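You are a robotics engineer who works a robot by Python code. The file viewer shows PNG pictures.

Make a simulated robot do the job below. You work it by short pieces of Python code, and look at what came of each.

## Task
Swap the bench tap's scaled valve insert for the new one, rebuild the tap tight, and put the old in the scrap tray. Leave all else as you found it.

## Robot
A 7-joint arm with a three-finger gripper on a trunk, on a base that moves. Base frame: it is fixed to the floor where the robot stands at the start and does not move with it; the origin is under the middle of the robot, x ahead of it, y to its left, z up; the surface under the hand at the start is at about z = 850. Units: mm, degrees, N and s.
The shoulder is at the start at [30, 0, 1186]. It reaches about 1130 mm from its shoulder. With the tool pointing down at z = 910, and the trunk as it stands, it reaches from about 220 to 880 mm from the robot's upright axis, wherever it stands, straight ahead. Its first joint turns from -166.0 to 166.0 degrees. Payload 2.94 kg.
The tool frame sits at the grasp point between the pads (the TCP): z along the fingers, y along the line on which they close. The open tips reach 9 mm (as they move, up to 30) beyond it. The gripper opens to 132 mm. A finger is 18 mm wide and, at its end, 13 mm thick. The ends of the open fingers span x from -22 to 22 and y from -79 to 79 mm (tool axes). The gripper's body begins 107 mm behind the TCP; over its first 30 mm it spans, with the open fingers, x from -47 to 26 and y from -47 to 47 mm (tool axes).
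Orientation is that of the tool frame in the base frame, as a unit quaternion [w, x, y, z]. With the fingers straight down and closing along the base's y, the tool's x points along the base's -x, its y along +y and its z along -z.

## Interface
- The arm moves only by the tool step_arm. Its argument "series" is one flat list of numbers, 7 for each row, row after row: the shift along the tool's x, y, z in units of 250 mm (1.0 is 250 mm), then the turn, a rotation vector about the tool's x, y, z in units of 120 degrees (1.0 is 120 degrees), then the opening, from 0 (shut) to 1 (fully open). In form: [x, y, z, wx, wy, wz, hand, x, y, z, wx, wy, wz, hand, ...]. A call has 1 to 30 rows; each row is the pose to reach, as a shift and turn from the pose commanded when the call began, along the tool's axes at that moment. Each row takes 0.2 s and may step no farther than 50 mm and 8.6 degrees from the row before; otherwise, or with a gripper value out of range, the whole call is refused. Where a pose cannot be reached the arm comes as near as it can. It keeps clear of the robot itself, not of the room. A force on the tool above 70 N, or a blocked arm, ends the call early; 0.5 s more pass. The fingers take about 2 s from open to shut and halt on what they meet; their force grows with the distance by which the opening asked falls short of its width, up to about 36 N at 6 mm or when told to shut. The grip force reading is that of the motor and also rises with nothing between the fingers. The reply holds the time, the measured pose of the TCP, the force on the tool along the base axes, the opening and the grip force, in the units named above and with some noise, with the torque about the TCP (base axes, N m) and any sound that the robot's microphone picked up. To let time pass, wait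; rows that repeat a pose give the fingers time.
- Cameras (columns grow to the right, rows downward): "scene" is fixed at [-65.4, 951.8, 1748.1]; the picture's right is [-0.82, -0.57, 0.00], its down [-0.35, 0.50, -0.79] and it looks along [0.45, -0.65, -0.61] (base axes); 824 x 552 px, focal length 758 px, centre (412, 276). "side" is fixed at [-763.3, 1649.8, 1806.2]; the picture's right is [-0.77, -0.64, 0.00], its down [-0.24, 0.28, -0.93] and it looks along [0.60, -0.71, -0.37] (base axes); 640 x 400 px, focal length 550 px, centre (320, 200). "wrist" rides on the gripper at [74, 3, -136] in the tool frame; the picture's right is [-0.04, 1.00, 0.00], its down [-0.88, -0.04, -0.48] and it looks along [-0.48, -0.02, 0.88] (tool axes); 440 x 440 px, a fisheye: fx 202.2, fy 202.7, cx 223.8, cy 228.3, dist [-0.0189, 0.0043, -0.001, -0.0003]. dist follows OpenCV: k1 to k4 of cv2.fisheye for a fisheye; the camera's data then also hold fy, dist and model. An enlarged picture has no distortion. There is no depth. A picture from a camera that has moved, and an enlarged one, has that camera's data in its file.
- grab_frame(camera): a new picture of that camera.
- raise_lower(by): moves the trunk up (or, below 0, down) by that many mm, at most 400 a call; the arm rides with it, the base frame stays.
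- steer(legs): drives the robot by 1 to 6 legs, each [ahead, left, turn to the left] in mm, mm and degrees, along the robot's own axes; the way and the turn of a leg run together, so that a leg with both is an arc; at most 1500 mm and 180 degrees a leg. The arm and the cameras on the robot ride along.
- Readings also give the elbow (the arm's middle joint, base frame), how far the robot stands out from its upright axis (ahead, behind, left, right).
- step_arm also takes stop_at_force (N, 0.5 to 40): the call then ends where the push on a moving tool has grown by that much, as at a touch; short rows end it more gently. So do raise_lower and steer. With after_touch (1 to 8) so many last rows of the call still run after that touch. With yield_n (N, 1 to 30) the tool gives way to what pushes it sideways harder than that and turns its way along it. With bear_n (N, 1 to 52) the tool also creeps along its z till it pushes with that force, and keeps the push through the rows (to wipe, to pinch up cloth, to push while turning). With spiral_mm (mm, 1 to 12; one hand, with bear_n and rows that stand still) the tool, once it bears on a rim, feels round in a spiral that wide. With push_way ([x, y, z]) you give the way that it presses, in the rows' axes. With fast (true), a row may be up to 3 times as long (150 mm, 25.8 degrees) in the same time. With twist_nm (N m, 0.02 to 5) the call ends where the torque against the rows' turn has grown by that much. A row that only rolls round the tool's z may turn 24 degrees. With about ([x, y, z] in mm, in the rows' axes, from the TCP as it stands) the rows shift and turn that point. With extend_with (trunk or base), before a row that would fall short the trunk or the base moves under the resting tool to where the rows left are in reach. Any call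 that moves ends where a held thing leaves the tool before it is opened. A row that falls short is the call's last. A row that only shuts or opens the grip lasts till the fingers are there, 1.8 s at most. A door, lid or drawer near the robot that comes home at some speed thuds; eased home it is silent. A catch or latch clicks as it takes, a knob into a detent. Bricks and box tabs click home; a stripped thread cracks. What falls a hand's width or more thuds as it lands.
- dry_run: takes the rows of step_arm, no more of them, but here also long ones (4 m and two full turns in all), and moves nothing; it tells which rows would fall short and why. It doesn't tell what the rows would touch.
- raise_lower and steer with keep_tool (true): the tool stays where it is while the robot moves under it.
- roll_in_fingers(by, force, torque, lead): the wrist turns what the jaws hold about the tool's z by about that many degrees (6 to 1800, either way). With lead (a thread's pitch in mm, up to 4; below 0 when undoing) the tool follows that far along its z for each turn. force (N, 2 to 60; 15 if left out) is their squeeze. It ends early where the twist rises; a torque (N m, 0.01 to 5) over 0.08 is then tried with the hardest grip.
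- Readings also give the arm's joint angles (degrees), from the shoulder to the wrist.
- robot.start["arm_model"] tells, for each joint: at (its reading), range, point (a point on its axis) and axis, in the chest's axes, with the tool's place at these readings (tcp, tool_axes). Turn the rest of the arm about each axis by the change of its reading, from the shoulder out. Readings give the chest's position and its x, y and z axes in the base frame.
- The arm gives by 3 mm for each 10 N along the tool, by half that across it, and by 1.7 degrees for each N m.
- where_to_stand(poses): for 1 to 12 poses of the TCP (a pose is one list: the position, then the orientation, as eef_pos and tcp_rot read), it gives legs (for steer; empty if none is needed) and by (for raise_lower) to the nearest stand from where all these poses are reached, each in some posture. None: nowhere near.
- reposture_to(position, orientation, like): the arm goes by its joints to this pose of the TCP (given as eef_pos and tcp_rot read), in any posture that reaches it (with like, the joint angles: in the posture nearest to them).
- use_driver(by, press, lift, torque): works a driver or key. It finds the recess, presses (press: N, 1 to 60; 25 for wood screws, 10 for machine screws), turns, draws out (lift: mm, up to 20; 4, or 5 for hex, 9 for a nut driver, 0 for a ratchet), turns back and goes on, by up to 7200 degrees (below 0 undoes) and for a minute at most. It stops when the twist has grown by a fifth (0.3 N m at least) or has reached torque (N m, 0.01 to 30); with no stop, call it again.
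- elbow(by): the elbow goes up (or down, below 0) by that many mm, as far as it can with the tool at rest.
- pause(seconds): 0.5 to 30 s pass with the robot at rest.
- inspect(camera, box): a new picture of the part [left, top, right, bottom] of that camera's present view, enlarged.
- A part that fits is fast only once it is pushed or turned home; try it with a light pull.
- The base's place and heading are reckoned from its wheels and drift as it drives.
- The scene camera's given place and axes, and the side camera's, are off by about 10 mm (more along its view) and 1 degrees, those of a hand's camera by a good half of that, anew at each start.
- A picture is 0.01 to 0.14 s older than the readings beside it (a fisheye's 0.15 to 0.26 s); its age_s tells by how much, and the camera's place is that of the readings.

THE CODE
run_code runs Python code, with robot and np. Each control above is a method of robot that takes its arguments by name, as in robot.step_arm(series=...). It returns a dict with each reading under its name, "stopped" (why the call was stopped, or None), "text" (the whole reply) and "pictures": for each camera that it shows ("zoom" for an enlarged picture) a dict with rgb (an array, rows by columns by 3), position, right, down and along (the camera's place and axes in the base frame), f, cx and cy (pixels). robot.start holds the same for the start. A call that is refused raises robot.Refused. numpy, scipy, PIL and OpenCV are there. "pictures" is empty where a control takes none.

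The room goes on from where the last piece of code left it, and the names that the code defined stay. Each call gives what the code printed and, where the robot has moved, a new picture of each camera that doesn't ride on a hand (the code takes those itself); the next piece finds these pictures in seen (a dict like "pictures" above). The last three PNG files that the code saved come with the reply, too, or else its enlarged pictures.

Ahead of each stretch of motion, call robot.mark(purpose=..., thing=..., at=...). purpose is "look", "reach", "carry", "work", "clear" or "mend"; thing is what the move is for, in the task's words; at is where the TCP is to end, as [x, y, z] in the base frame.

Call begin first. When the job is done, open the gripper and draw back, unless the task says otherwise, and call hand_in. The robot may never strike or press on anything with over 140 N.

Request:
begin()

```text
The code runs in /workdir/runs/start0.
time_s: 0.0
eef_pos: [498.0, 23.0, 1192.5]
tcp_rot: [-0.001, 0.0, 1.0, -0.001]
force: [0.1, -0.6, -0.7]
torque: [0.04, 0.01, 0.0]
opening: 131.9
finger_force: 0.1
joint angles: [-2.6, -3.5, 17.0, 104.1, 0.0, 62.2, 2.6]
elbow: [110.7, 3.3, 1617.9]
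trunk travel left (down, up): [-250.0, 290.0]
robot x, y, heading: [0.2, -0.7, -0.0]
stands out: [547.0, 270.0, 270.0, 270.0]
chest position: [3.7, 0.4, 1185.8]
chest axes: [[1.0, 0.0, -0.0033], [0.0, 1.0, -0.001], [0.0033, 0.001, 1.0]]
at 0 s; pictures: scene, side
```

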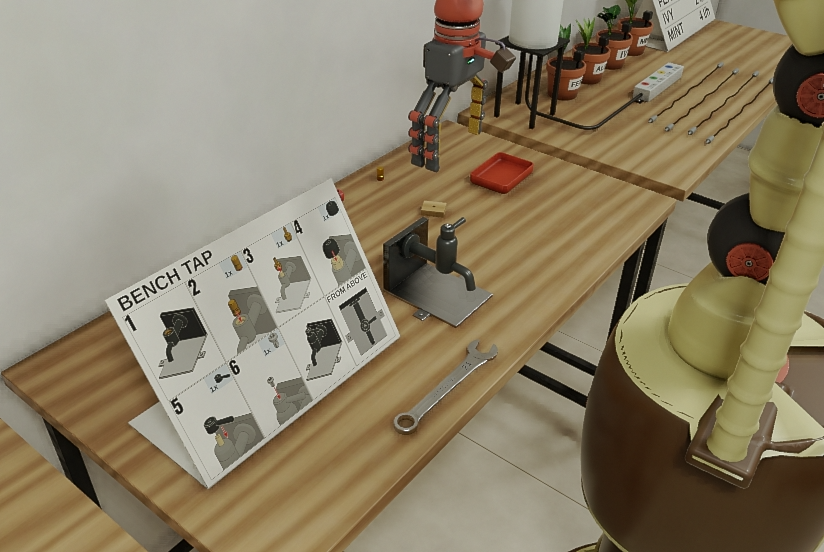

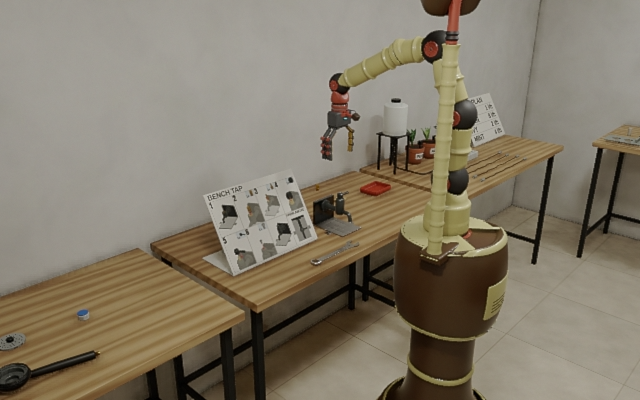

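```python
from PIL import Image
import os
print(robot.start.keys())
print(robot.start['arm_model'])
def save(p,name):
    Image.fromarray(p['rgb']).save(name)
def insp(cam,box,name):
    r=robot.inspect(camera=cam,box=box)
    p=r['pictures']['zoom']; save(p,name); print(p['rgb'].shape,{k:v for k,v in p.items() if k!='rgb'}); return p
a=insp('scene',[100,170,410,490],'a.png')
b=insp('scene',[370,140,540,330],'b.png')
w=robot.grab_frame(camera='wrist')
print(w['text'])
save(w['pictures']['wrist'],'c.png')
print({k:v for k,v in w['pictures']['wrist'].items() if k!='rgb'})
```

```text
dict_keys(['stopped', 'text', 'time_s', 'eef_pos', 'tcp_rot', 'force', 'torque', 'opening', 'finger_force', 'joint angles', 'elbow', 'trunk travel left (down, up)', 'robot x, y, heading', 'stands out', 'chest position', 'chest axes', 'pictures', 'arm_model'])
{'at': [-2.62, -3.52, 17.04, 104.15, -0.01, 62.2, 2.62], 'range': [[-164.0, 164.0], [-84.0, 118.0], [-26.0, 95.0], [2.0, 147.0], [-164.0, 164.0], [-115.0, 115.0], [-172.0, 172.0]], 'point': [[26.7, -1.1, -176.8], [26.1, -1.2, 1.2], [11.6, -2.1, 224.3], [103.5, 1.9, 432.3], [239.8, 8.2, 408.2], [488.6, 19.7, 278.7], [488.9, 19.7, 208.7]], 'axis': [[0.0033, 0.001, -1.0], [-0.0457, 0.999, 0.0009], [-0.0457, 0.999, 0.0009], [-0.0457, 0.999, 0.0009], [0.8863, 0.0409, -0.4614], [-0.0458, 0.999, 0.0007], [0.0056, 0.001, -1.0]], 'slides': [False, False, False, False, False, False, False], 'tcp': [490.0, 19.9, 10.7], 'tool_axes': [[-1.0, 0.0, -0.0056], [0.0, 1.0, 0.001], [0.0056, 0.001, -1.0]]}
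(552, 824, 3) {'position': array([ -65.4,  951.8, 1748.1]), 'right': array([-0.8218, -0.5698,  0.    ]), 'down': array([-0.3462,  0.4992, -0.7943]), 'along': array([ 0.4526, -0.6527, -0.6075]), 'f': 1308.1, 'cx': 682.8, 'cy': 182.9, 'age_s': 0.117}
(552, 824, 3) {'position': array([ -65.4,  951.8, 1748.1]), 'right': array([-0.8218, -0.5698,  0.    ]), 'down': array([-0.3462,  0.4992, -0.7943]), 'along': array([ 0.4526, -0.6527, -0.6075]), 'f': 2203.1, 'cx': 287.1, 'cy': 395.1, 'age_s': 0.117}
taken
{'position': array([ 422.6,   25.7, 1327.7]), 'right': array([ 0.0433,  0.9991, -0.0022]), 'down': array([ 0.8798, -0.0371,  0.4738]), 'along': array([ 0.4734, -0.0225, -0.8806]), 'f': 202.2, 'cx': 223.8, 'cy': 228.3, 'fy': 202.7, 'dist': array([-0.0189,  0.0043, -0.001 , -0.0003]), 'model': 'fisheye', 'age_s': 0.235}
at 0 s; pictures: a.png, b.png, c.png
```

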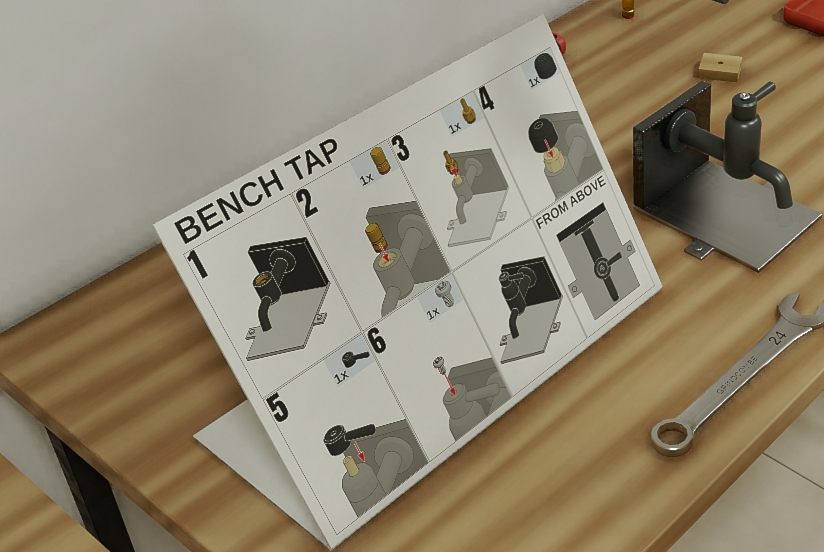

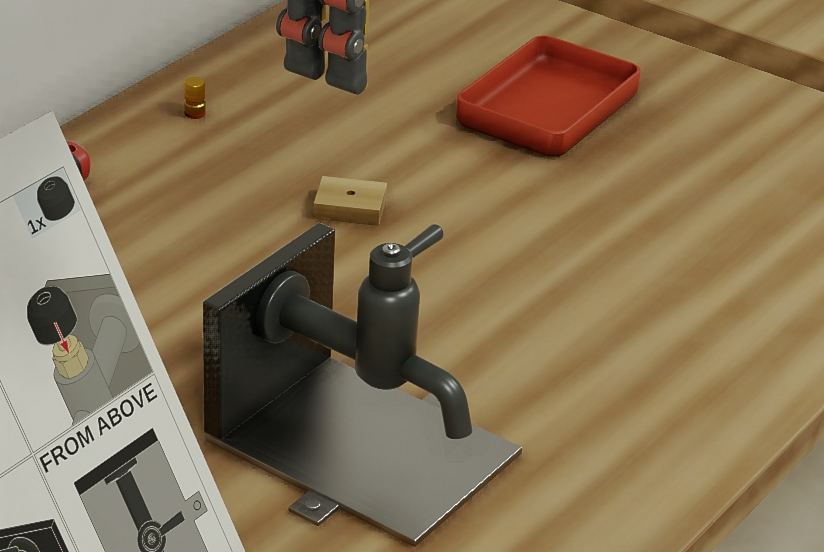

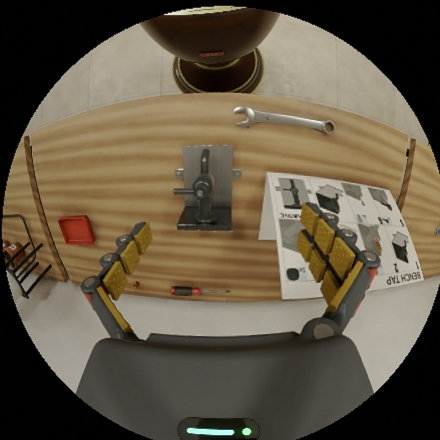

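```python
a=insp('scene',[190,220,330,360],'a.png')
b=insp('scene',[270,190,410,340],'b.png')
c=insp('scene',[160,320,370,460],'c.png')
```

```text
(552, 824, 3) {'position': array([ -65.4,  951.8, 1748.1]), 'right': array([-0.8218, -0.5698,  0.    ]), 'down': array([-0.3462,  0.4992, -0.7943]), 'along': array([ 0.4526, -0.6527, -0.6075]), 'f': 2989.9, 'cx': 1011.3, 'cy': 220.8, 'age_s': 0.117}
(552, 824, 3) {'position': array([ -65.4,  951.8, 1748.1]), 'right': array([-0.8218, -0.5698,  0.    ]), 'down': array([-0.3462,  0.4992, -0.7943]), 'along': array([ 0.4526, -0.6527, -0.6075]), 'f': 2790.6, 'cx': 677.0, 'cy': 316.5, 'age_s': 0.117}
(552, 824, 3) {'position': array([ -65.4,  951.8, 1748.1]), 'right': array([-0.8218, -0.5698,  0.    ]), 'down': array([-0.3462,  0.4992, -0.7943]), 'along': array([ 0.4526, -0.6527, -0.6075]), 'f': 2975.4, 'cx': 988.8, 'cy': -171.3, 'age_s': 0.117}
at 0 s; pictures: a.png, b.png, c.png
```

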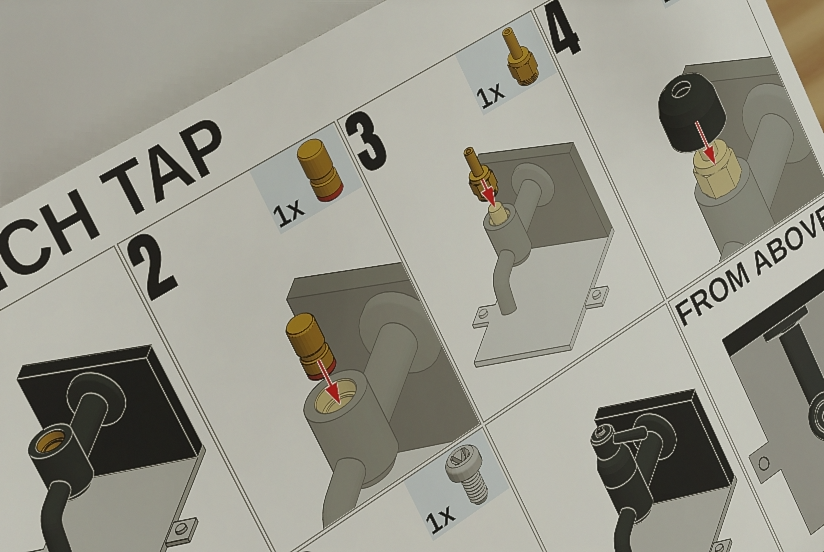

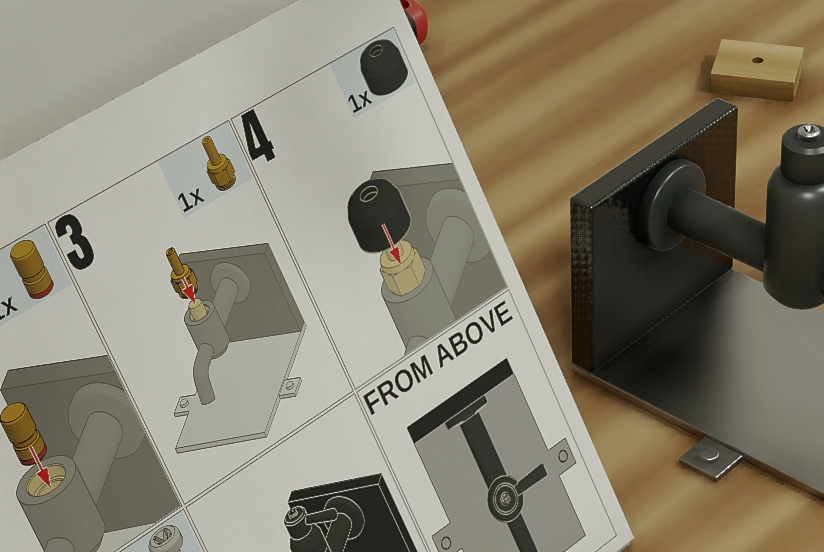

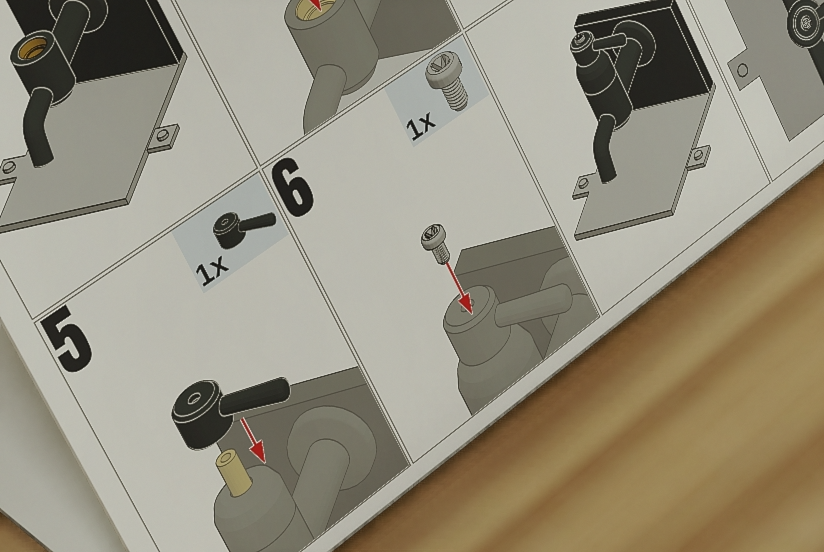

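```python
a=insp('wrist',[155,135,255,245],'a.png')
b=insp('wrist',[120,250,250,320],'b.png')
c=insp('wrist',[255,160,425,310],'c.png')
```

```text
(440, 440, 3) {'position': array([ 422.6,   25.7, 1327.7]), 'right': array([ 0.0433,  0.9991, -0.0022]), 'down': array([ 0.8798, -0.0371,  0.4738]), 'along': array([ 0.4734, -0.0225, -0.8806]), 'f': 723.7, 'cx': 298.4, 'cy': 377.4, 'age_s': 0.235}
(440, 440, 3) {'position': array([ 422.6,   25.7, 1327.7]), 'right': array([ 0.0433,  0.9991, -0.0022]), 'down': array([ 0.8798, -0.0371,  0.4738]), 'along': array([ 0.4734, -0.0225, -0.8806]), 'f': 579.2, 'cx': 358.4, 'cy': 30.7, 'age_s': 0.235}
(440, 440, 3) {'position': array([ 422.6,   25.7, 1327.7]), 'right': array([ 0.0433,  0.9991, -0.0022]), 'down': array([ 0.8798, -0.0371,  0.4738]), 'along': array([ 0.4734, -0.0225, -0.8806]), 'f': 268.4, 'cx': -42.0, 'cy': 200.9, 'age_s': 0.235}
at 0 s; pictures: a.png, b.png, c.png
```

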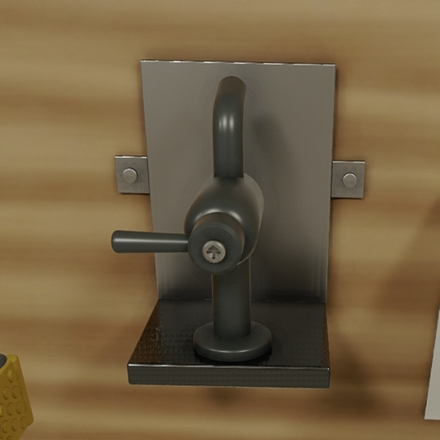

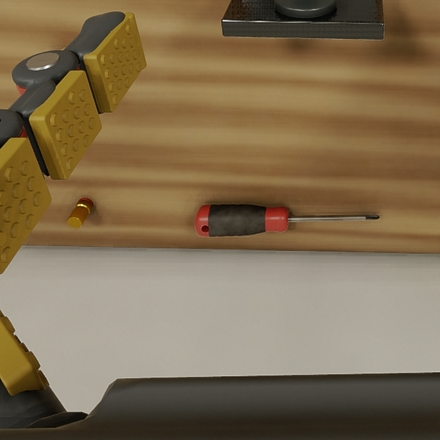

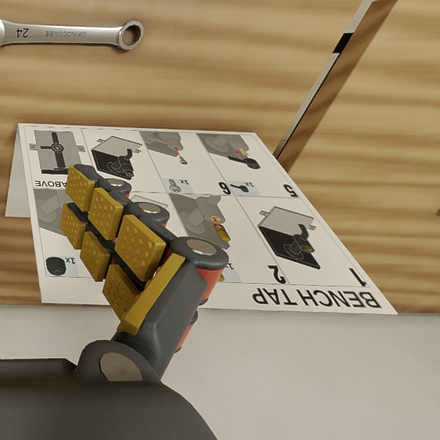

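```python
S_tap=insp('scene',[380,200,517,292],'a.png')
S_sp=insp('scene',[375,335,512,440],'b.png')
S_hand=insp('scene',[390,40,530,180],'c.png')
```

```text
(552, 824, 3) {'position': array([ -65.4,  951.8, 1748.1]), 'right': array([-0.8218, -0.5698,  0.    ]), 'down': array([-0.3462,  0.4992, -0.7943]), 'along': array([ 0.4526, -0.6527, -0.6075]), 'f': 4549.8, 'cx': 193.0, 'cy': 456.0, 'age_s': 0.117}
(552, 824, 3) {'position': array([ -65.4,  951.8, 1748.1]), 'right': array([-0.8218, -0.5698,  0.    ]), 'down': array([-0.3462,  0.4992, -0.7943]), 'along': array([ 0.4526, -0.6527, -0.6075]), 'f': 3986.5, 'cx': 246.4, 'cy': -310.2, 'age_s': 0.117}
(552, 824, 3) {'position': array([ -65.4,  951.8, 1748.1]), 'right': array([-0.8218, -0.5698,  0.    ]), 'down': array([-0.3462,  0.4992, -0.7943]), 'along': array([ 0.4526, -0.6527, -0.6075]), 'f': 2989.9, 'cx': 222.7, 'cy': 930.5, 'age_s': 0.117}
at 0 s; pictures: a.png, b.png, c.png
```

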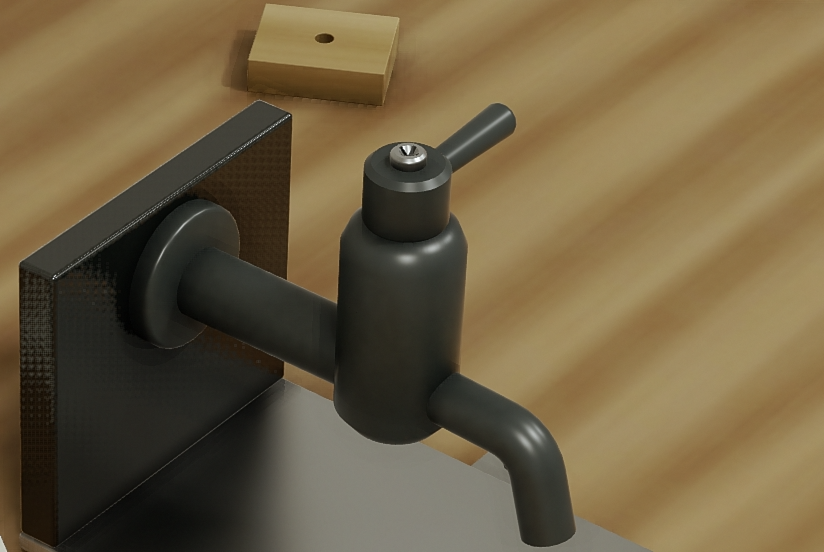

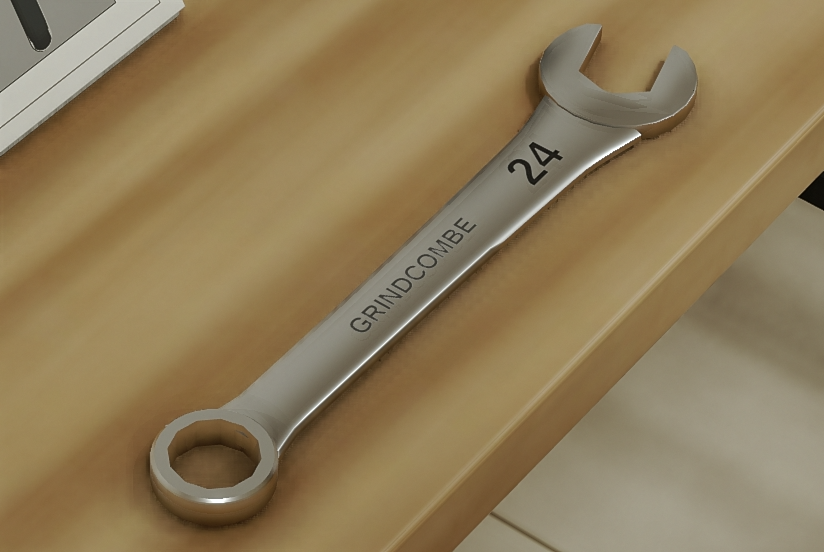

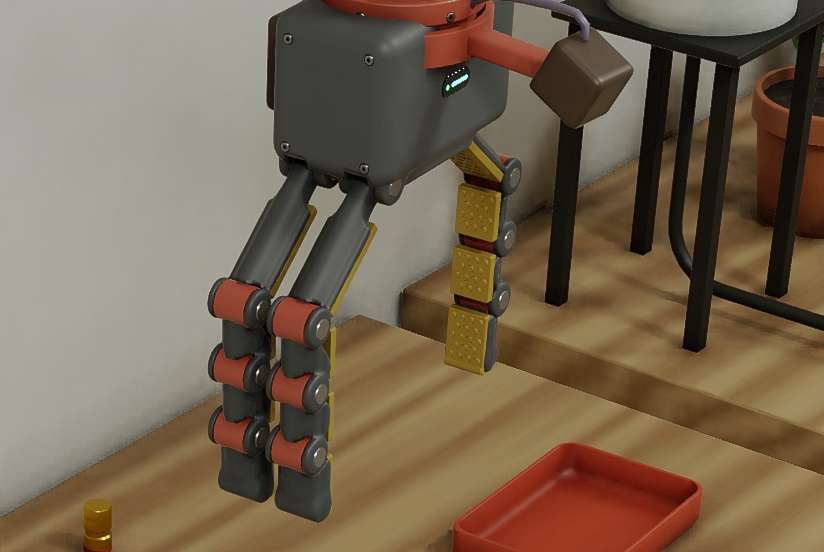

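```python
D_all=insp('side',[295,170,401,270],'a.png')
W_sp=insp('wrist',[225,85,345,150],'b.png')
W_dr=insp('wrist',[160,270,235,310],'c.png')
```

```text
(400, 640, 3) {'position': array([-763.3, 1649.8, 1806.2]), 'right': array([-0.7667, -0.642 ,  0.    ]), 'down': array([-0.2386,  0.285 , -0.9283]), 'along': array([ 0.596 , -0.7118, -0.3717]), 'f': 2198.0, 'cx': 208.0, 'cy': 120.0, 'age_s': 0.11}
(440, 440, 3) {'position': array([ 422.6,   25.7, 1327.7]), 'right': array([ 0.0433,  0.9991, -0.0022]), 'down': array([ 0.8798, -0.0371,  0.4738]), 'along': array([ 0.4734, -0.0225, -0.8806]), 'f': 500.4, 'cx': -3.5, 'cy': 583.3, 'age_s': 0.235}
(440, 440, 3) {'position': array([ 422.6,   25.7, 1327.7]), 'right': array([ 0.0433,  0.9991, -0.0022]), 'down': array([ 0.8798, -0.0371,  0.4738]), 'along': array([ 0.4734, -0.0225, -0.8806]), 'f': 1080.2, 'cx': 376.3, 'cy': -133.3, 'age_s': 0.235}
at 0 s; pictures: a.png, b.png, c.png
```

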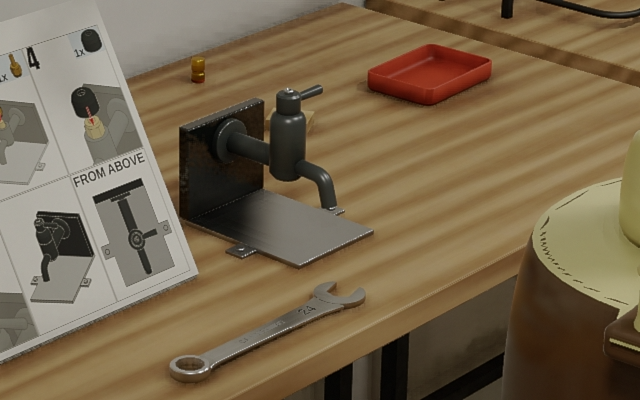

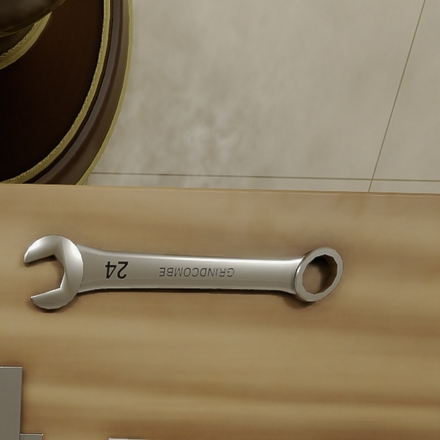

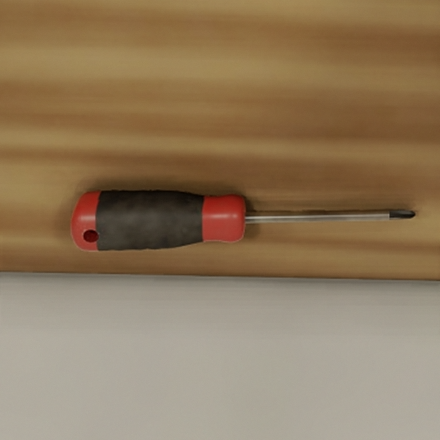

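```python
import cv2
from scipy.spatial.transform import Rotation as Rot
from scipy.optimize import least_squares
np.set_printoptions(precision=2,suppress=True,linewidth=160)
def ray(p,u,v):
    if p.get('model')=='fisheye':
        K=np.array([[p['f'],0,p['cx']],[0,p['fy'],p['cy']],[0,0,1]])
        xy=cv2.fisheye.undistortPoints(np.array([[[u,v]]],float),K,np.array(p['dist']))[0,0]
    else: xy=[(u-p['cx'])/p['f'],(v-p['cy'])/p['f']]
    d=xy[0]*np.array(p['right'])+xy[1]*np.array(p['down'])+np.array(p['along'])
    return np.array(p['position'],float),d/np.linalg.norm(d)
def onz(p,u,v,z):
    o,d=ray(p,u,v); return o+d*(z-o[2])/d[2]
def tri(*obs):
    A=np.zeros((3,3));b=np.zeros(3);R=[]
    for p,u,v in obs:
        o,d=ray(p,u,v);M=np.eye(3)-np.outer(d,d);A+=M;b+=M@o;R.append((o,M))
    x=np.linalg.solve(A,b); return x,[round(float(np.linalg.norm(M@(x-o))),1) for o,M in R]
def proj(p,X):
    X=np.array(X,float)-p['position']; c=np.array([X@p['right'],X@p['down'],X@p['along']])
    if p.get('model')=='fisheye':
        r=np.hypot(c[0],c[1]);th=np.arctan2(r,c[2]);k=p['dist'];td=th*(1+k[0]*th**2+k[1]*th**4+k[2]*th**6+k[3]*th**8)
        return np.array([p['cx']+p['f']*td*c[0]/r,p['cy']+p['fy']*td*c[1]/r])
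    return np.array([p['cx']+p['f']*c[0]/c[2],p['cy']+p['f']*c[1]/c[2]])
W_tap=a=robot.inspect(camera='wrist',box=[155,135,255,245])['pictures']['zoom']
W_in=robot.inspect(camera='wrist',box=[120,250,250,320])['pictures']['zoom']
S_b=robot.inspect(camera='scene',box=[370,140,540,330])['pictures']['zoom']
print('screw',tri((W_tap,213,251),(S_tap,408,151),(D_all,289,92)), tri((W_tap,213,251),(S_tap,408,151)))
print('lever tip',tri((W_tap,113,241),(S_tap,505,115)))
print('plate corner',tri((W_tap,335,64),(S_b,416,541)),tri((W_tap,141,60),(S_b,521,450)))
print('tab bolt',tri((W_tap,349,180),(S_b,313,504)))
print('wall top',tri((W_tap,330,386),(S_tap,21,264)),tri((W_tap,129,384),(S_tap,260,100)))
print('insert top',tri((W_in,74,222),(S_b,195,81)))
print('ring',tri((W_sp,321,274),(S_sp,213,453)))
print('jaw tips',tri((W_sp,24,262),(S_sp,675,46)),tri((W_sp,31,299),(S_sp,601,25)))
for n,(u,v) in dict(butt=(72,221),neck=(246,218),tip=(416,213),g1=(150,191),g2=(150,249)).items(): print(n,onz(W_dr,u,v,864))
print('table back edge',onz(W_dr,0,272,850),onz(W_dr,439,281,850))
print('table front edge',onz(W_sp,0,184,850),onz(W_sp,439,196,850))
print('block',onz(S_tap,324,38,862),[onz(S_tap,u,v,862) for u,v in [(267,4),(400,17),(385,75),(248,62)]])
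print('tray',[onz(S_b,u,v,870) for u,v in [(540,35),(641,66),(556,136),(455,98)]])
```

```text
screw (array([530.73, -21.98, 991.69]), [1.9, 0.5, 2.3]) (array([531.66, -21.24, 991.77]), [0.7, 0.7])
lever tip (array([528.64, -72.47, 978.26]), [0.9, 0.9])
plate corner (array([465.11,  45.51, 831.66]), [0.8, 0.8]) (array([458.5 , -77.22, 826.92]), [0.1, 0.1])
tab bolt (array([537.87,  53.63, 832.8 ]), [0.6, 0.6])
wall top (array([636.18,  34.63, 941.2 ]), [0.9, 0.9]) (array([630.98, -88.82, 937.79]), [1.3, 1.3])
insert top (array([ 909.91, -319.81,  851.26]), [1.5, 1.5])
ring (array([404.38, 293.22, 842.18]), [0.8, 0.8])
jaw tips (array([384.85,  48.91, 832.61]), [0.6, 0.6]) (array([411.45,  54.21, 832.49]), [1.2, 1.2])
butt [ 902.42 -176.61  864.  ]
neck [904.21 -73.32 864.  ]
tip [904.28  27.18 864.  ]
g1 [ 880.37 -126.97  864.  ]
g2 [ 927.47 -133.72  864.  ]
table back edge [ 959.06 -235.9   850.  ] [978.44  40.23 850.  ]
table front edge [335.94  31.05 850.  ] [357.88 365.91 850.  ]
block [ 698.39 -233.43  862.  ] [array([ 728.56, -241.02,  862.  ]), array([ 683.42, -261.34,  862.  ]), array([ 666.61, -225.14,  862.  ]), array([ 712.03, -204.22,  862.  ])]
tray [array([ 697.22, -518.29,  870.  ]), array([ 603.36, -518.99,  870.  ]), array([ 605.9 , -382.14,  870.  ]), array([ 700.87, -387.93,  870.  ])]
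at 0 s; pictures: 017_zoom.png, 018_zoom.png, 019_zoom.png
```

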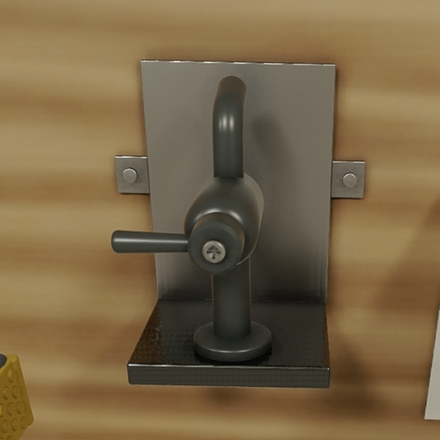

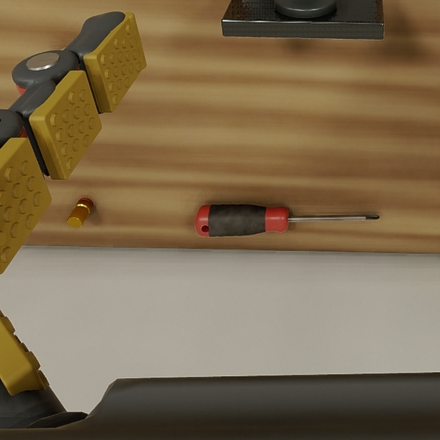

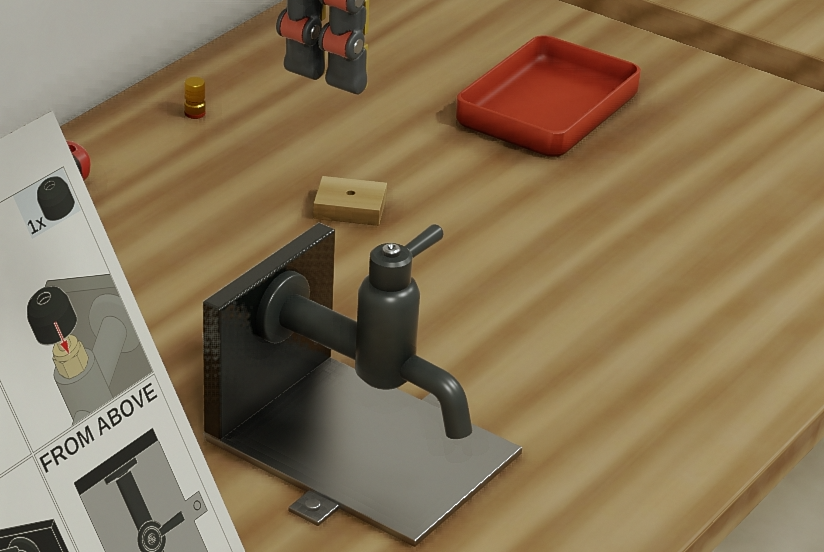

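```python
W_fl=insp('wrist',[70,210,170,330],'a.png')
W_fr=insp('wrist',[285,195,395,315],'b.png')
S_h2=insp('scene',[380,80,517,172],'c.png')
R0=robot.pause if False else None
st=robot.start
print({k:st[k] for k in ['eef_pos','tcp_rot','joint angles','chest position','chest axes']})
```

```text
(440, 440, 3) {'position': array([ 422.6,   25.7, 1327.7]), 'right': array([ 0.04,  1.  , -0.  ]), 'down': array([ 0.88, -0.04,  0.47]), 'along': array([ 0.47, -0.02, -0.88]), 'f': 521.3, 'cx': 579.2, 'cy': 59.8, 'age_s': 0.235}
(440, 440, 3) {'position': array([ 422.6,   25.7, 1327.7]), 'right': array([ 0.04,  1.  , -0.  ]), 'down': array([ 0.88, -0.04,  0.47]), 'along': array([ 0.47, -0.02, -0.88]), 'f': 454.7, 'cx': -143.2, 'cy': 124.3, 'age_s': 0.235}
(552, 824, 3) {'position': array([ -65.4,  951.8, 1748.1]), 'right': array([-0.82, -0.57,  0.  ]), 'down': array([-0.35,  0.5 , -0.79]), 'along': array([ 0.45, -0.65, -0.61]), 'f': 4549.8, 'cx': 193.0, 'cy': 1176.0, 'age_s': 0.117}
{'eef_pos': [498.0, 23.0, 1192.5], 'tcp_rot': [-0.001, 0.0, 1.0, -0.001], 'joint angles': [-2.6, -3.5, 17.0, 104.1, 0.0, 62.2, 2.6], 'chest position': [3.7, 0.4, 1185.8], 'chest axes': [[1.0, 0.0, -0.0033], [0.0, 1.0, -0.001], [0.0033, 0.001, 1.0]]}
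at 0 s; pictures: a.png, b.png, c.png
```

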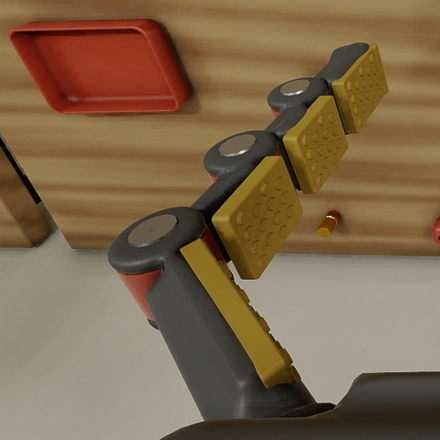

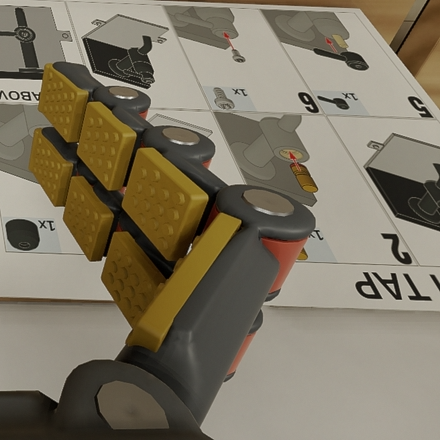

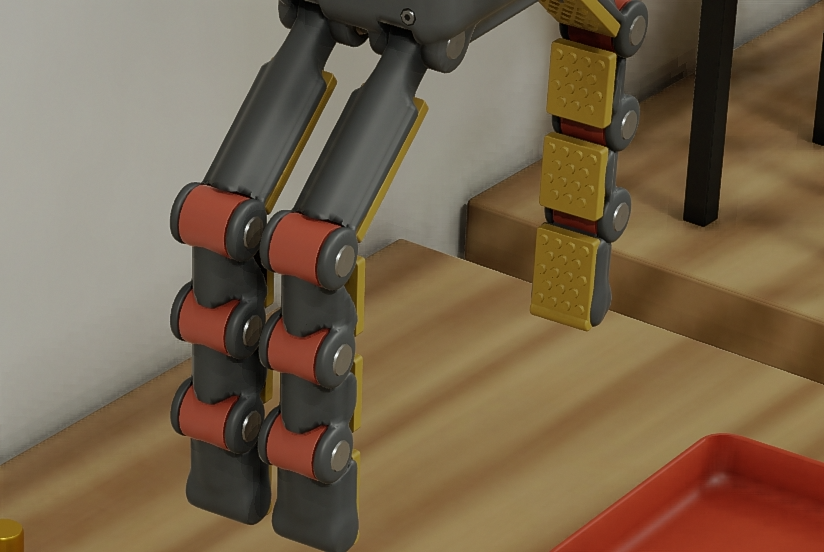

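```python
def Rq(q): return Rot.from_quat([q[1],q[2],q[3],q[0]]).as_matrix()
def qR(R):
    q=Rot.from_matrix(R).as_quat(); return [float(q[3]),float(q[0]),float(q[1]),float(q[2])]
P0=np.array(st['eef_pos']);Rt0=Rq(st['tcp_rot'])
def camR(p): return np.array([p['right'],p['down'],p['along']]).T
for p in (W_tap,W_in,W_sp,W_dr,W_fl,W_fr): p['cam']='wrist'
for p in (S_tap,S_sp,S_hand,S_b,S_h2): p['cam']='scene'
D_all['cam']='side'
CAL={'scene':np.zeros(6),'side':np.zeros(6),'wrist':np.zeros(6)}  # own-frame shift (mm), own-frame rotvec (deg)
def cor(p,cal=None):
    c=(cal or CAL)[p['cam']];R=camR(p);U,_,V=np.linalg.svd(R);R=U@V
    q=dict(p);q['position']=np.array(p['position'])+R@c[:3]
    R2=R@Rot.from_rotvec(np.radians(c[3:6])).as_matrix()
    q['right'],q['down'],q['along']=R2.T
    return q
OBS={'screw':[(W_tap,213,251),(S_tap,408,151),(D_all,289,92)],
'pc1':[(W_tap,335,64),(S_b,416,541),(D_all,300,265)],'pc2':[(W_tap,141,60),(S_b,521,450),(D_all,373,231)],
'bolt1':[(W_tap,349,180),(S_b,313,504),(D_all,242,249)],
'wt1':[(W_tap,330,386),(S_tap,21,264)],'wt2':[(W_tap,129,384),(S_tap,260,100)],
'wt3':[(W_tap,329,369),(S_tap,54,278)],'wt4':[(W_tap,128,365),(S_tap,291,114)],
'ins':[(W_in,74,222),(S_b,195,81),(D_all,197,59),(W_fl,324,232)],
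'ring':[(W_sp,321,274),(S_sp,213,453),(D_all,189,364)],
'j1':[(W_sp,24,262),(S_sp,675,46)],'j2':[(W_sp,31,299),(S_sp,601,25)],
'tp1':[(W_fl,152,230),(S_h2,637,30)],'tp2':[(W_fl,238,145),(S_h2,629,124)],'tp3':[(W_fl,295,86),(S_h2,621,217)],
'fp1':[(W_fr,268,202),(S_h2,344,261)],'fp2':[(W_fr,180,134),(S_h2,342,362)],'fp3':[(W_fr,123,92),(S_h2,340,459)],
}
for k,o in OBS.items():
    x,r=tri(*o); print(k,x,r, Rt0.T@(x-P0) if k[1]=='p' else '')
print('thumb tip', Rt0.T@(tri((W_fl,373,44),(S_h2,590,329))[0]-P0),Rt0.T@(tri((W_fl,388,92),(S_h2,531,316))[0]-P0))
```

```text
screw [530.73 -21.98 991.69] [1.9, 0.5, 2.3] 
pc1 [463.07  45.14 836.84] [2.3, 3.7, 4.5] 
pc2 [456.85 -75.44 833.67] [1.3, 3.9, 3.6] 
bolt1 [534.84  52.69 836.98] [2.7, 3.7, 5.4] 
wt1 [636.18  34.63 941.2 ] [0.9, 0.9] 
wt2 [630.98 -88.82 937.79] [1.3, 1.3] 
wt3 [624.31  34.19 940.66] [1.3, 1.3] 
wt4 [617.85 -87.39 937.93] [1.3, 1.3] 
ins [ 904.82 -316.05  856.07] [1.6, 2.5, 3.2, 1.8] 
ring [402.76 291.03 845.62] [2.6, 3.6, 4.8] 
j1 [384.85  48.91 832.61] [0.6, 0.6] 
j2 [411.45  54.21 832.49] [1.2, 1.2] 
tp1 [ 492.48  -58.17 1255.66] [1.6, 1.6] [  5.64 -81.29 -62.99]
tp2 [ 494.14  -59.34 1227.65] [1.7, 1.7] [  3.93 -82.41 -34.97]
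tp3 [ 494.86  -59.56 1199.82] [1.5, 1.5] [  3.16 -82.58  -7.15]
fp1 [ 480.02  102.56 1256.33] [1.2, 1.2] [ 18.11  79.44 -63.96]
fp2 [ 480.19  102.52 1229.15] [1.3, 1.3] [ 17.88  79.44 -36.77]
fp3 [ 480.66  102.3  1202.25] [1.6, 1.6] [17.36 79.28 -9.87]
thumb tip [  1.63 -70.9   22.17] [-17.18 -70.05  22.73]
at 0 s; pictures: none, as the robot has not moved
```

```python
OBS['tt1']=[(W_fl,373,44),(S_h2,590,329)];OBS['tt2']=[(W_fl,388,92),(S_h2,531,316)]
names=list(OBS)
def unpack(x):
    cal={'scene':x[:6],'side':x[6:12],'wrist':x[12:18]}
    return cal,{n:x[18+3*i:21+3*i] for i,n in enumerate(names)}
def res(x):
    cal,P=unpack(x);r=[]
    for n in names:
        for p,u,v in OBS[n]: r+=list((proj(cor(p,cal),P[n])-[u,v])/1.5)
    r+=list(cal['scene']/[8,8,15,.8,.8,.8])+list(cal['side']/[8,8,15,.8,.8,.8])+list(cal['wrist']/[4,4,5,.5,.5,.5])
    T={n:Rt0.T@(P[n]-P0) for n in names}
    for i in '123':
        r+=[(T['tp'+i][1]+T['fp'+i][1])/.5,(T['tp'+i][2]-T['fp'+i][2])/.5,(T['fp'+i][0]-T['tp'+i][0]-13)/.7]
    r+=[(T['tt1'][0]-9)/.7,(T['tt2'][0]+9)/.7,(T['tt1'][2]-9)/1.5,(T['tt2'][2]-9)/1.5,(T['tt1'][1]+67)/1.5]
    r+=[(P['pc1'][2]-P['pc2'][2])/.5,(P['wt1'][2]-P['wt2'][2])/.5,(P['wt3'][2]-P['wt4'][2])/.5,(P['wt1'][2]-P['wt3'][2])/.5]
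    return np.array(r)
x0=np.r_[np.zeros(18),np.concatenate([tri(*OBS[n])[0] for n in names])]
s=least_squares(res,x0,loss='soft_l1');cal,P=unpack(s.x);print(cal,s.cost)
for n in names: print(n,P[n],Rt0.T@(P[n]-P0) if n[:2] in('tp','fp','tt') else '')
CAL=cal
zt=P['pc1'][2]-4
for n,(u,v) in dict(butt=(72,221),neck=(246,218),tip=(416,213)).items(): print(n,onz(cor(W_dr),u,v,zt+17))
print('front edge',onz(cor(W_sp),0,184,zt),onz(cor(W_sp),439,196,zt))
print('back edge',onz(cor(W_dr),0,272,zt),onz(cor(W_dr),439,281,zt))
```

```text
{'scene': array([-0.53,  0.5 , 19.87,  0.59,  0.34, -0.34]), 'side': array([-0.98, -1.95, -1.67,  0.3 ,  0.08,  0.25]), 'wrist': array([ 0.28, -1.85, -9.58,  0.03, -0.06, -0.17])} 9.070495765079293
screw [ 523.16  -19.42 1010.17] 
pc1 [457.94  44.47 854.34] 
pc2 [450.91 -73.12 854.22] 
bolt1 [528.28  52.61 855.78] 
wt1 [624.99  34.49 959.9 ] 
wt2 [618.22 -84.1  959.83] 
wt3 [612.88  34.37 959.84] 
wt4 [605.6  -82.88 959.81] 
ins [ 884.07 -303.23  881.92] 
ring [398.81 286.18 861.88] 
j1 [380.    47.83 855.39] 
j2 [405.5   52.79 855.17] 
tp1 [ 487.23  -56.72 1264.98] [ 10.92 -79.86 -72.29]
tp2 [ 487.53  -56.13 1238.79] [ 10.56 -79.22 -46.11]
tp3 [ 487.65  -55.69 1212.49] [ 10.39 -78.73 -19.81]
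fp1 [ 474.36  102.92 1264.77] [ 23.78  79.77 -72.38]
fp2 [ 474.35  102.37 1238.36] [ 23.74  79.27 -45.97]
fp3 [ 474.59  101.83 1212.17] [ 23.45  78.79 -19.78]
tt1 [ 488.95  -44.49 1183.94] [  9.03 -67.47   8.71]
tt2 [ 507.08  -43.77 1183.08] [ -9.1  -66.75   9.54]
butt [ 900.98 -178.02  867.34]
neck [902.31 -73.69 867.34]
tip [901.92  27.71 867.34]
front edge [328.15  30.37 850.34] [349.82 369.77 850.34]
back edge [ 961.63 -239.42  850.34] [979.94  41.08 850.34]
at 0 s; pictures: none, as the robot has not moved
```

```python
LAST=dict(st)
def pose(r=None):
    r=r or LAST
    return np.array(r['eef_pos'],float),Rq(r['tcp_rot'])
def Rz(a): return Rot.from_euler('z',a,degrees=True).as_matrix()
def Ry(a): return Rot.from_euler('y',a,degrees=True).as_matrix()
def Rx(a): return Rot.from_euler('x',a,degrees=True).as_matrix()
RD=np.diag([-1.,1,-1])
def down(yaw): return Rz(yaw)@RD          # camera side points to azimuth 180+yaw
def level(yaw): return Rz(yaw)@Ry(-90)@RD  # fingers point to azimuth yaw, camera below
def row(p0,R0,p,R,o):
    return list(R0.T@(np.array(p)-p0)/250)+list(np.degrees(Rot.from_matrix(R0.T@R).as_rotvec())/120)+[float(np.clip(o/132,0,1))]
def dry(wps,off=(0,0,0)):
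    p0,R0=pose();s=[]
    for p,R in wps: s+=row(p0,R0,np.array(p)-off,R,60)
    r=robot.dry_run(series=[float(v) for v in s]);print(r['text']);return r
print(level(0))
AM=st['arm_model']
def fk(q,allpts=False):
    T=np.eye(4);pts=[]
    for i in range(7):
        a=np.array(AM['axis'][i]);a=a/np.linalg.norm(a);pt=np.array(AM['point'][i])
        pts.append(T[:3,:3]@pt+T[:3,3])
        R=Rot.from_rotvec(a*np.radians(q[i]-AM['at'][i])).as_matrix();M=np.eye(4);M[:3,:3]=R;M[:3,3]=pt-R@pt;T=T@M
    p=T[:3,:3]@np.array(AM['tcp'])+T[:3,3];R=T[:3,:3]@np.array(AM['tool_axes']).T
    return (p,R,pts) if allpts else (p,R)
lo,hi=np.array(AM['range']).T
def ik(p,R,q0,chest):
    def f(q):
        a,B=fk(q);return np.r_[a+chest-p,np.degrees(Rot.from_matrix(B.T@R).as_rotvec())*5,(q-q0)*0.01]
    s=least_squares(f,np.clip(q0,lo+.1,hi-.1),bounds=(lo,hi));return s.x,np.linalg.norm(s.fun[:6])
base=np.array([22,-200,0]);chest=np.array([3.7,0,1186])+base
q=np.array(AM['at'])
print('driver',ik(np.array([902,-130,883]),down(-90),q,chest))
print('insert',ik(np.array([884,-303,890]),down(0),q,chest))
q=np.array([-20,-20,40,130,0,-60,0.])
for yaw in range(-60,121,15):
    qq,e=ik(np.array([523,-19,1165])-15*level(yaw)[:,2],level(yaw),q,chest);print(yaw,qq,round(e,1))
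dry([((902,-130,950),down(-90)),((902,-130,883),down(-90))],base)
dry([((884,-303,950),down(0)),((884,-303,890),down(0))],base)
for ps in ([[902,-130,883]+qR(down(-90)),[884,-303,890]+qR(down(0))],):
    print(robot.where_to_stand(poses=ps)['text'])
```

```text
[[-0.  0.  1.]
 [ 0.  1.  0.]
 [-1.  0. -0.]]
driver (array([-4.79, 80.  , -2.86, 30.75, -0.05, 72.31, 94.8 ]), np.float64(0.013894464371879035))
insert (array([ 6.97, 73.21,  0.9 , 38.14, -0.09, 67.94, -6.94]), np.float64(0.008178137242119085))
-60 [ -52.35   21.05   33.36   93.7   109.27 -101.55  -30.11] 0.0
-45 [-54.67  13.2   36.99 103.66  98.74 -94.16 -26.01] 0.0
-30 [-55.08   5.35  40.52 113.47  85.44 -88.14 -20.75] 0.0
-15 [-52.26  -2.62  44.35 122.31  68.1  -83.73 -14.89] 0.0
0 [-44.09 -10.71  48.75 129.02  44.86 -80.55  -9.16] 0.0
15 [-28.86 -17.09  52.5  132.36  14.19 -77.93  -2.99] 0.0
30 [-10.22 -16.3   52.03 132.04 -20.21 -78.31   4.24] 0.0
45 [  3.77  -9.28  47.94 128.03 -49.57 -81.11  10.18] 0.0
60 [ 10.8   -1.16  43.63 120.84 -71.59 -84.44  15.95] 0.0
75 [ 12.91   6.77  39.89 111.74 -88.09 -89.13  21.75] 0.0
90 [  12.08   14.62   36.36  101.87 -100.81  -95.43   26.81] 0.0
105 [   9.51   22.47   32.7    91.93 -110.95 -103.02   30.67] 0.0
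120 [   5.87   30.22   28.83   82.34 -119.44 -111.49   33.11] 0.0
every row is in reach
every row is in reach
legs: [[225.0, -150.0, 0.0]]
by: 200.0
at 0 s; pictures: scene, side
```

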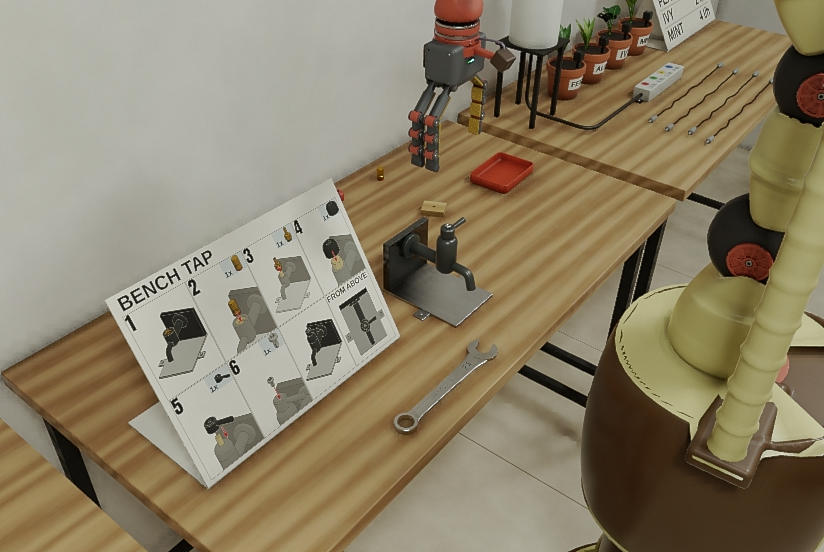

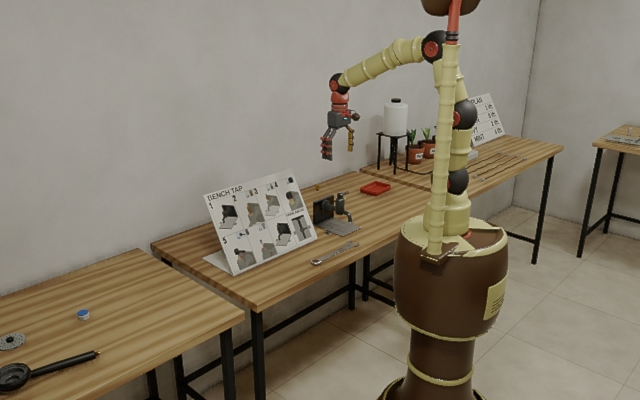

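```python
def look(cam,box,name=None):
    p=robot.inspect(camera=cam,box=[float(b) for b in box])['pictures']['zoom'];p['cam']=cam;p['tool']=pose()
    if name: save(p,name)
    return p
D_w=look('side',[150,190,560,400],'a.png')
D_h=look('side',[300,55,406,170],'b.png')
sc=dict(st['pictures']['scene'],cam='scene');sd=dict(st['pictures']['side'],cam='side')
for n,a,b in [('TL',(106,299),(203,193)),('TR',(332,179),(288,165)),('BR',(399,338),(317,237)),('BL',(207,487),(234,276))]:
    print(n,tri((cor(sc),*a),(cor(sd),*b)))
print('block',onz(cor(S_tap),324,38,862),[onz(cor(S_tap),u,v,862) for u,v in [(267,4),(400,17),(385,75),(248,62)]], onz(cor(S_tap),383,105,850))
print('tray',tri((cor(S_b),540,35),(cor(D_all),430,44)),[onz(cor(S_b),u,v,870) for u,v in [(540,35),(641,66),(556,136),(455,98)]])
```

```text
TL (array([ 691.99,  538.49, 1131.1 ]), [2.6, 2.6])
TR (array([ 621.77,  175.09, 1158.6 ]), [5.5, 5.5])
BR (array([509.8 , 146.57, 874.08]), [0.7, 0.7])
BL (array([561.49, 540.43, 851.82]), [1.6, 1.6])
block [ 707.62 -261.53  862.  ] [array([ 737.93, -269.28,  862.  ]), array([ 692.91, -290.04,  862.  ]), array([ 675.7 , -253.08,  862.  ]), array([ 720.97, -231.73,  862.  ])] [ 675.29 -251.84  850.  ]
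tray (array([ 705.97, -548.13,  873.9 ]), [0.8, 0.8]) [array([ 709.48, -553.55,  870.  ]), array([ 615.03, -554.31,  870.  ]), array([ 616.33, -413.66,  870.  ]), array([ 711.77, -419.57,  870.  ])]
at 0 s; pictures: a.png, b.png
```

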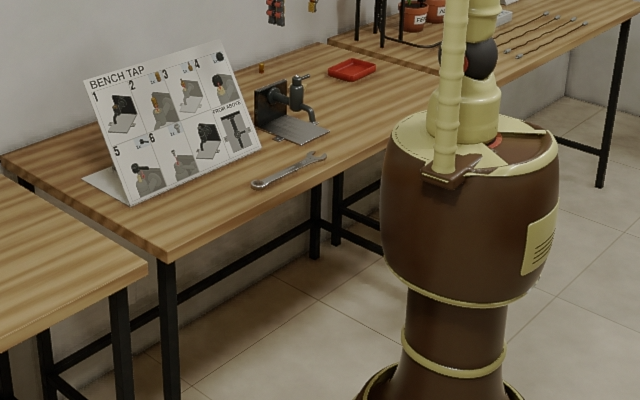

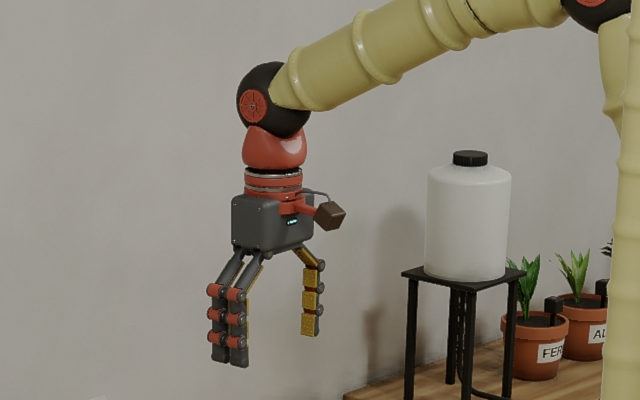

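```python
for u,v in [(190,338),(245,296),(300,258),(75,400)]: print('wall foot',onz(cor(D_w),u,v,0))
print('legs',onz(cor(D_w),315,258,0),onz(cor(D_w),337,245,0))
for u,v in [(3,158),(325,43),(165,250)]: print('corner',onz(cor(D_w),u,v,850))
from scipy.spatial.transform import Slerp
from scipy.ndimage import gaussian_filter1d
def brief(r):
    print('t',r.get('time_s'),'pos',r['eef_pos'],'q',r['tcp_rot'],'F',r['force'],'T',r['torque'],'open',r['opening'],'grip',r['finger_force'],'stop',r['stopped'])
    print('   joints',r['joint angles'])
LOG=[]
def did(r,full=False):
    global LAST
    LAST=r;LOG.append({k:v for k,v in r.items() if k!='pictures'})
    if full or r['stopped'] or 'sound' in r['text'] or 'heard' in r['text']: print(r['text'])
    else: brief(r)
    return r
OPEN=132.
def plan(wps,v=42.,w=7.5,blend=0.8,p0=None,R0=None,o0=None):
    # wps: (pos,R,opening); returns list of poses, corners rounded, eased in and out
    if p0 is None: p0,R0=pose()
    Ps=[p0]+[np.array(a[0],float) for a in wps];Rs=Rot.from_matrix([R0]+[a[1] for a in wps]);Os=[OPEN if o0 is None else o0]+[a[2] for a in wps]
    d=[max(np.linalg.norm(Ps[i+1]-Ps[i])/(wps[i][3] if len(wps[i])>3 else v),np.degrees((Rs[i].inv()*Rs[i+1]).magnitude())/w,1e-3) for i in range(len(wps))]
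    t=np.r_[0,np.cumsum(d)];pad=blend*2
    n=max(1,int(np.ceil(t[-1]+2*pad-0.8)))
    tt=np.linspace(-pad,t[-1]+pad,n*20+1);tc=np.clip(tt,0,t[-1])
    X=np.array([np.interp(tc,t,[p[k] for p in Ps]) for k in range(3)]).T
    Q=Slerp(t,Rs)(tc).as_quat()
    for i in range(1,len(Q)):
        if Q[i]@Q[i-1]<0: Q[i]*=-1
    O=np.interp(tc,t,Os)
    if blend>0:
        sg=blend/(tt[1]-tt[0])*0.8
        X,Q,O=[gaussian_filter1d(A,sg,axis=0,mode='nearest',truncate=2.5) for A in (X,Q,O)]
    out=[(X[i],Rot.from_quat(Q[i]).as_matrix(),O[i]) for i in range(20,len(tt),20)]
    out[-1]=(Ps[-1],Rs[-1].as_matrix(),Os[-1])
    return out
CMD=None
def send(path,dryrun=False,full=False,**kw):
    global OPEN,CMD
    p0,R0=CMD if CMD is not None else pose()
    r=None
    for i in range(0,len(path),30):
        ch=path[i:i+30];s=[float(x) for p,R,o in ch for x in row(p0,R0,p,R,o)]
        if dryrun: print(robot.dry_run(series=s)['text']);continue
        r=did(robot.step_arm(series=s,**kw),full);OPEN=ch[-1][2]
        if r['stopped'] or any(k in kw for k in('bear_n','yield_n')) : CMD=None;break
        p0,R0=ch[-1][:2];CMD=(p0,R0)
        e=pose()[0]-p0;print('   err',e,np.degrees(Rot.from_matrix(pose()[1]@R0.T).as_rotvec()))
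    return r
def go(wps,v=42.,w=7.5,blend=0.8,dryrun=False,full=False,**kw):
    p0,R0=CMD if CMD is not None else pose()
    path=plan(wps,v,w,blend,p0,R0);print(len(path),'rows')
    return send(path,dryrun,full,**kw)
def mark(purpose,thing,at): robot.mark(purpose=purpose,thing=thing,at=[float(a) for a in at])
```

```text
wall foot [926.87  20.23   0.  ]
wall foot [ 940.41 -272.2     0.  ]
wall foot [ 939.12 -590.94    0.  ]
wall foot [988.17 447.64   0.  ]
legs [ 894.85 -627.37    0.  ] [ 883.57 -756.44    0.  ]
corner [999.28 576.51 850.  ]
corner [ 907.32 -677.63  850.  ]
corner [372.18 615.81 850.  ]
at 0 s; pictures: none, as the robot has not moved
```

```python
mark('reach','screwdriver',[516,-177,1192])
r=did(robot.steer(legs=[[18,-200,0]]),True)
def wr(name=None):
    p=robot.grab_frame(camera='wrist')['pictures']['wrist'];p['cam']='wrist';p['tool']=pose()
    if name: save(p,name)
    return p
W1=wr('c.png')
```

```text
time_s: 2.0
eef_pos: [516.8, -178.5, 1191.1]
tcp_rot: [0.0, -0.003, 1.0, -0.001]
force: [0.1, -0.4, -0.7]
torque: [0.01, -0.04, 0.01]
opening: 131.9
finger_force: 0.0
joint angles: [-2.6, -3.5, 17.0, 104.1, 0.0, 62.3, 2.6]
elbow: [127.9, -198.9, 1616.9]
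trunk travel left (down, up): [-250.0, 290.0]
robot x, y, heading: [17.8, -200.4, 0.4]
stands out: [548.0, 277.0, 270.0, 270.0]
chest position: [21.8, -202.3, 1183.6]
chest axes: [[1.0, 0.0048, -0.0035], [-0.0048, 1.0, -0.0005], [0.0035, 0.0005, 1.0]]
at 2 s; pictures: scene, side, c.png
```

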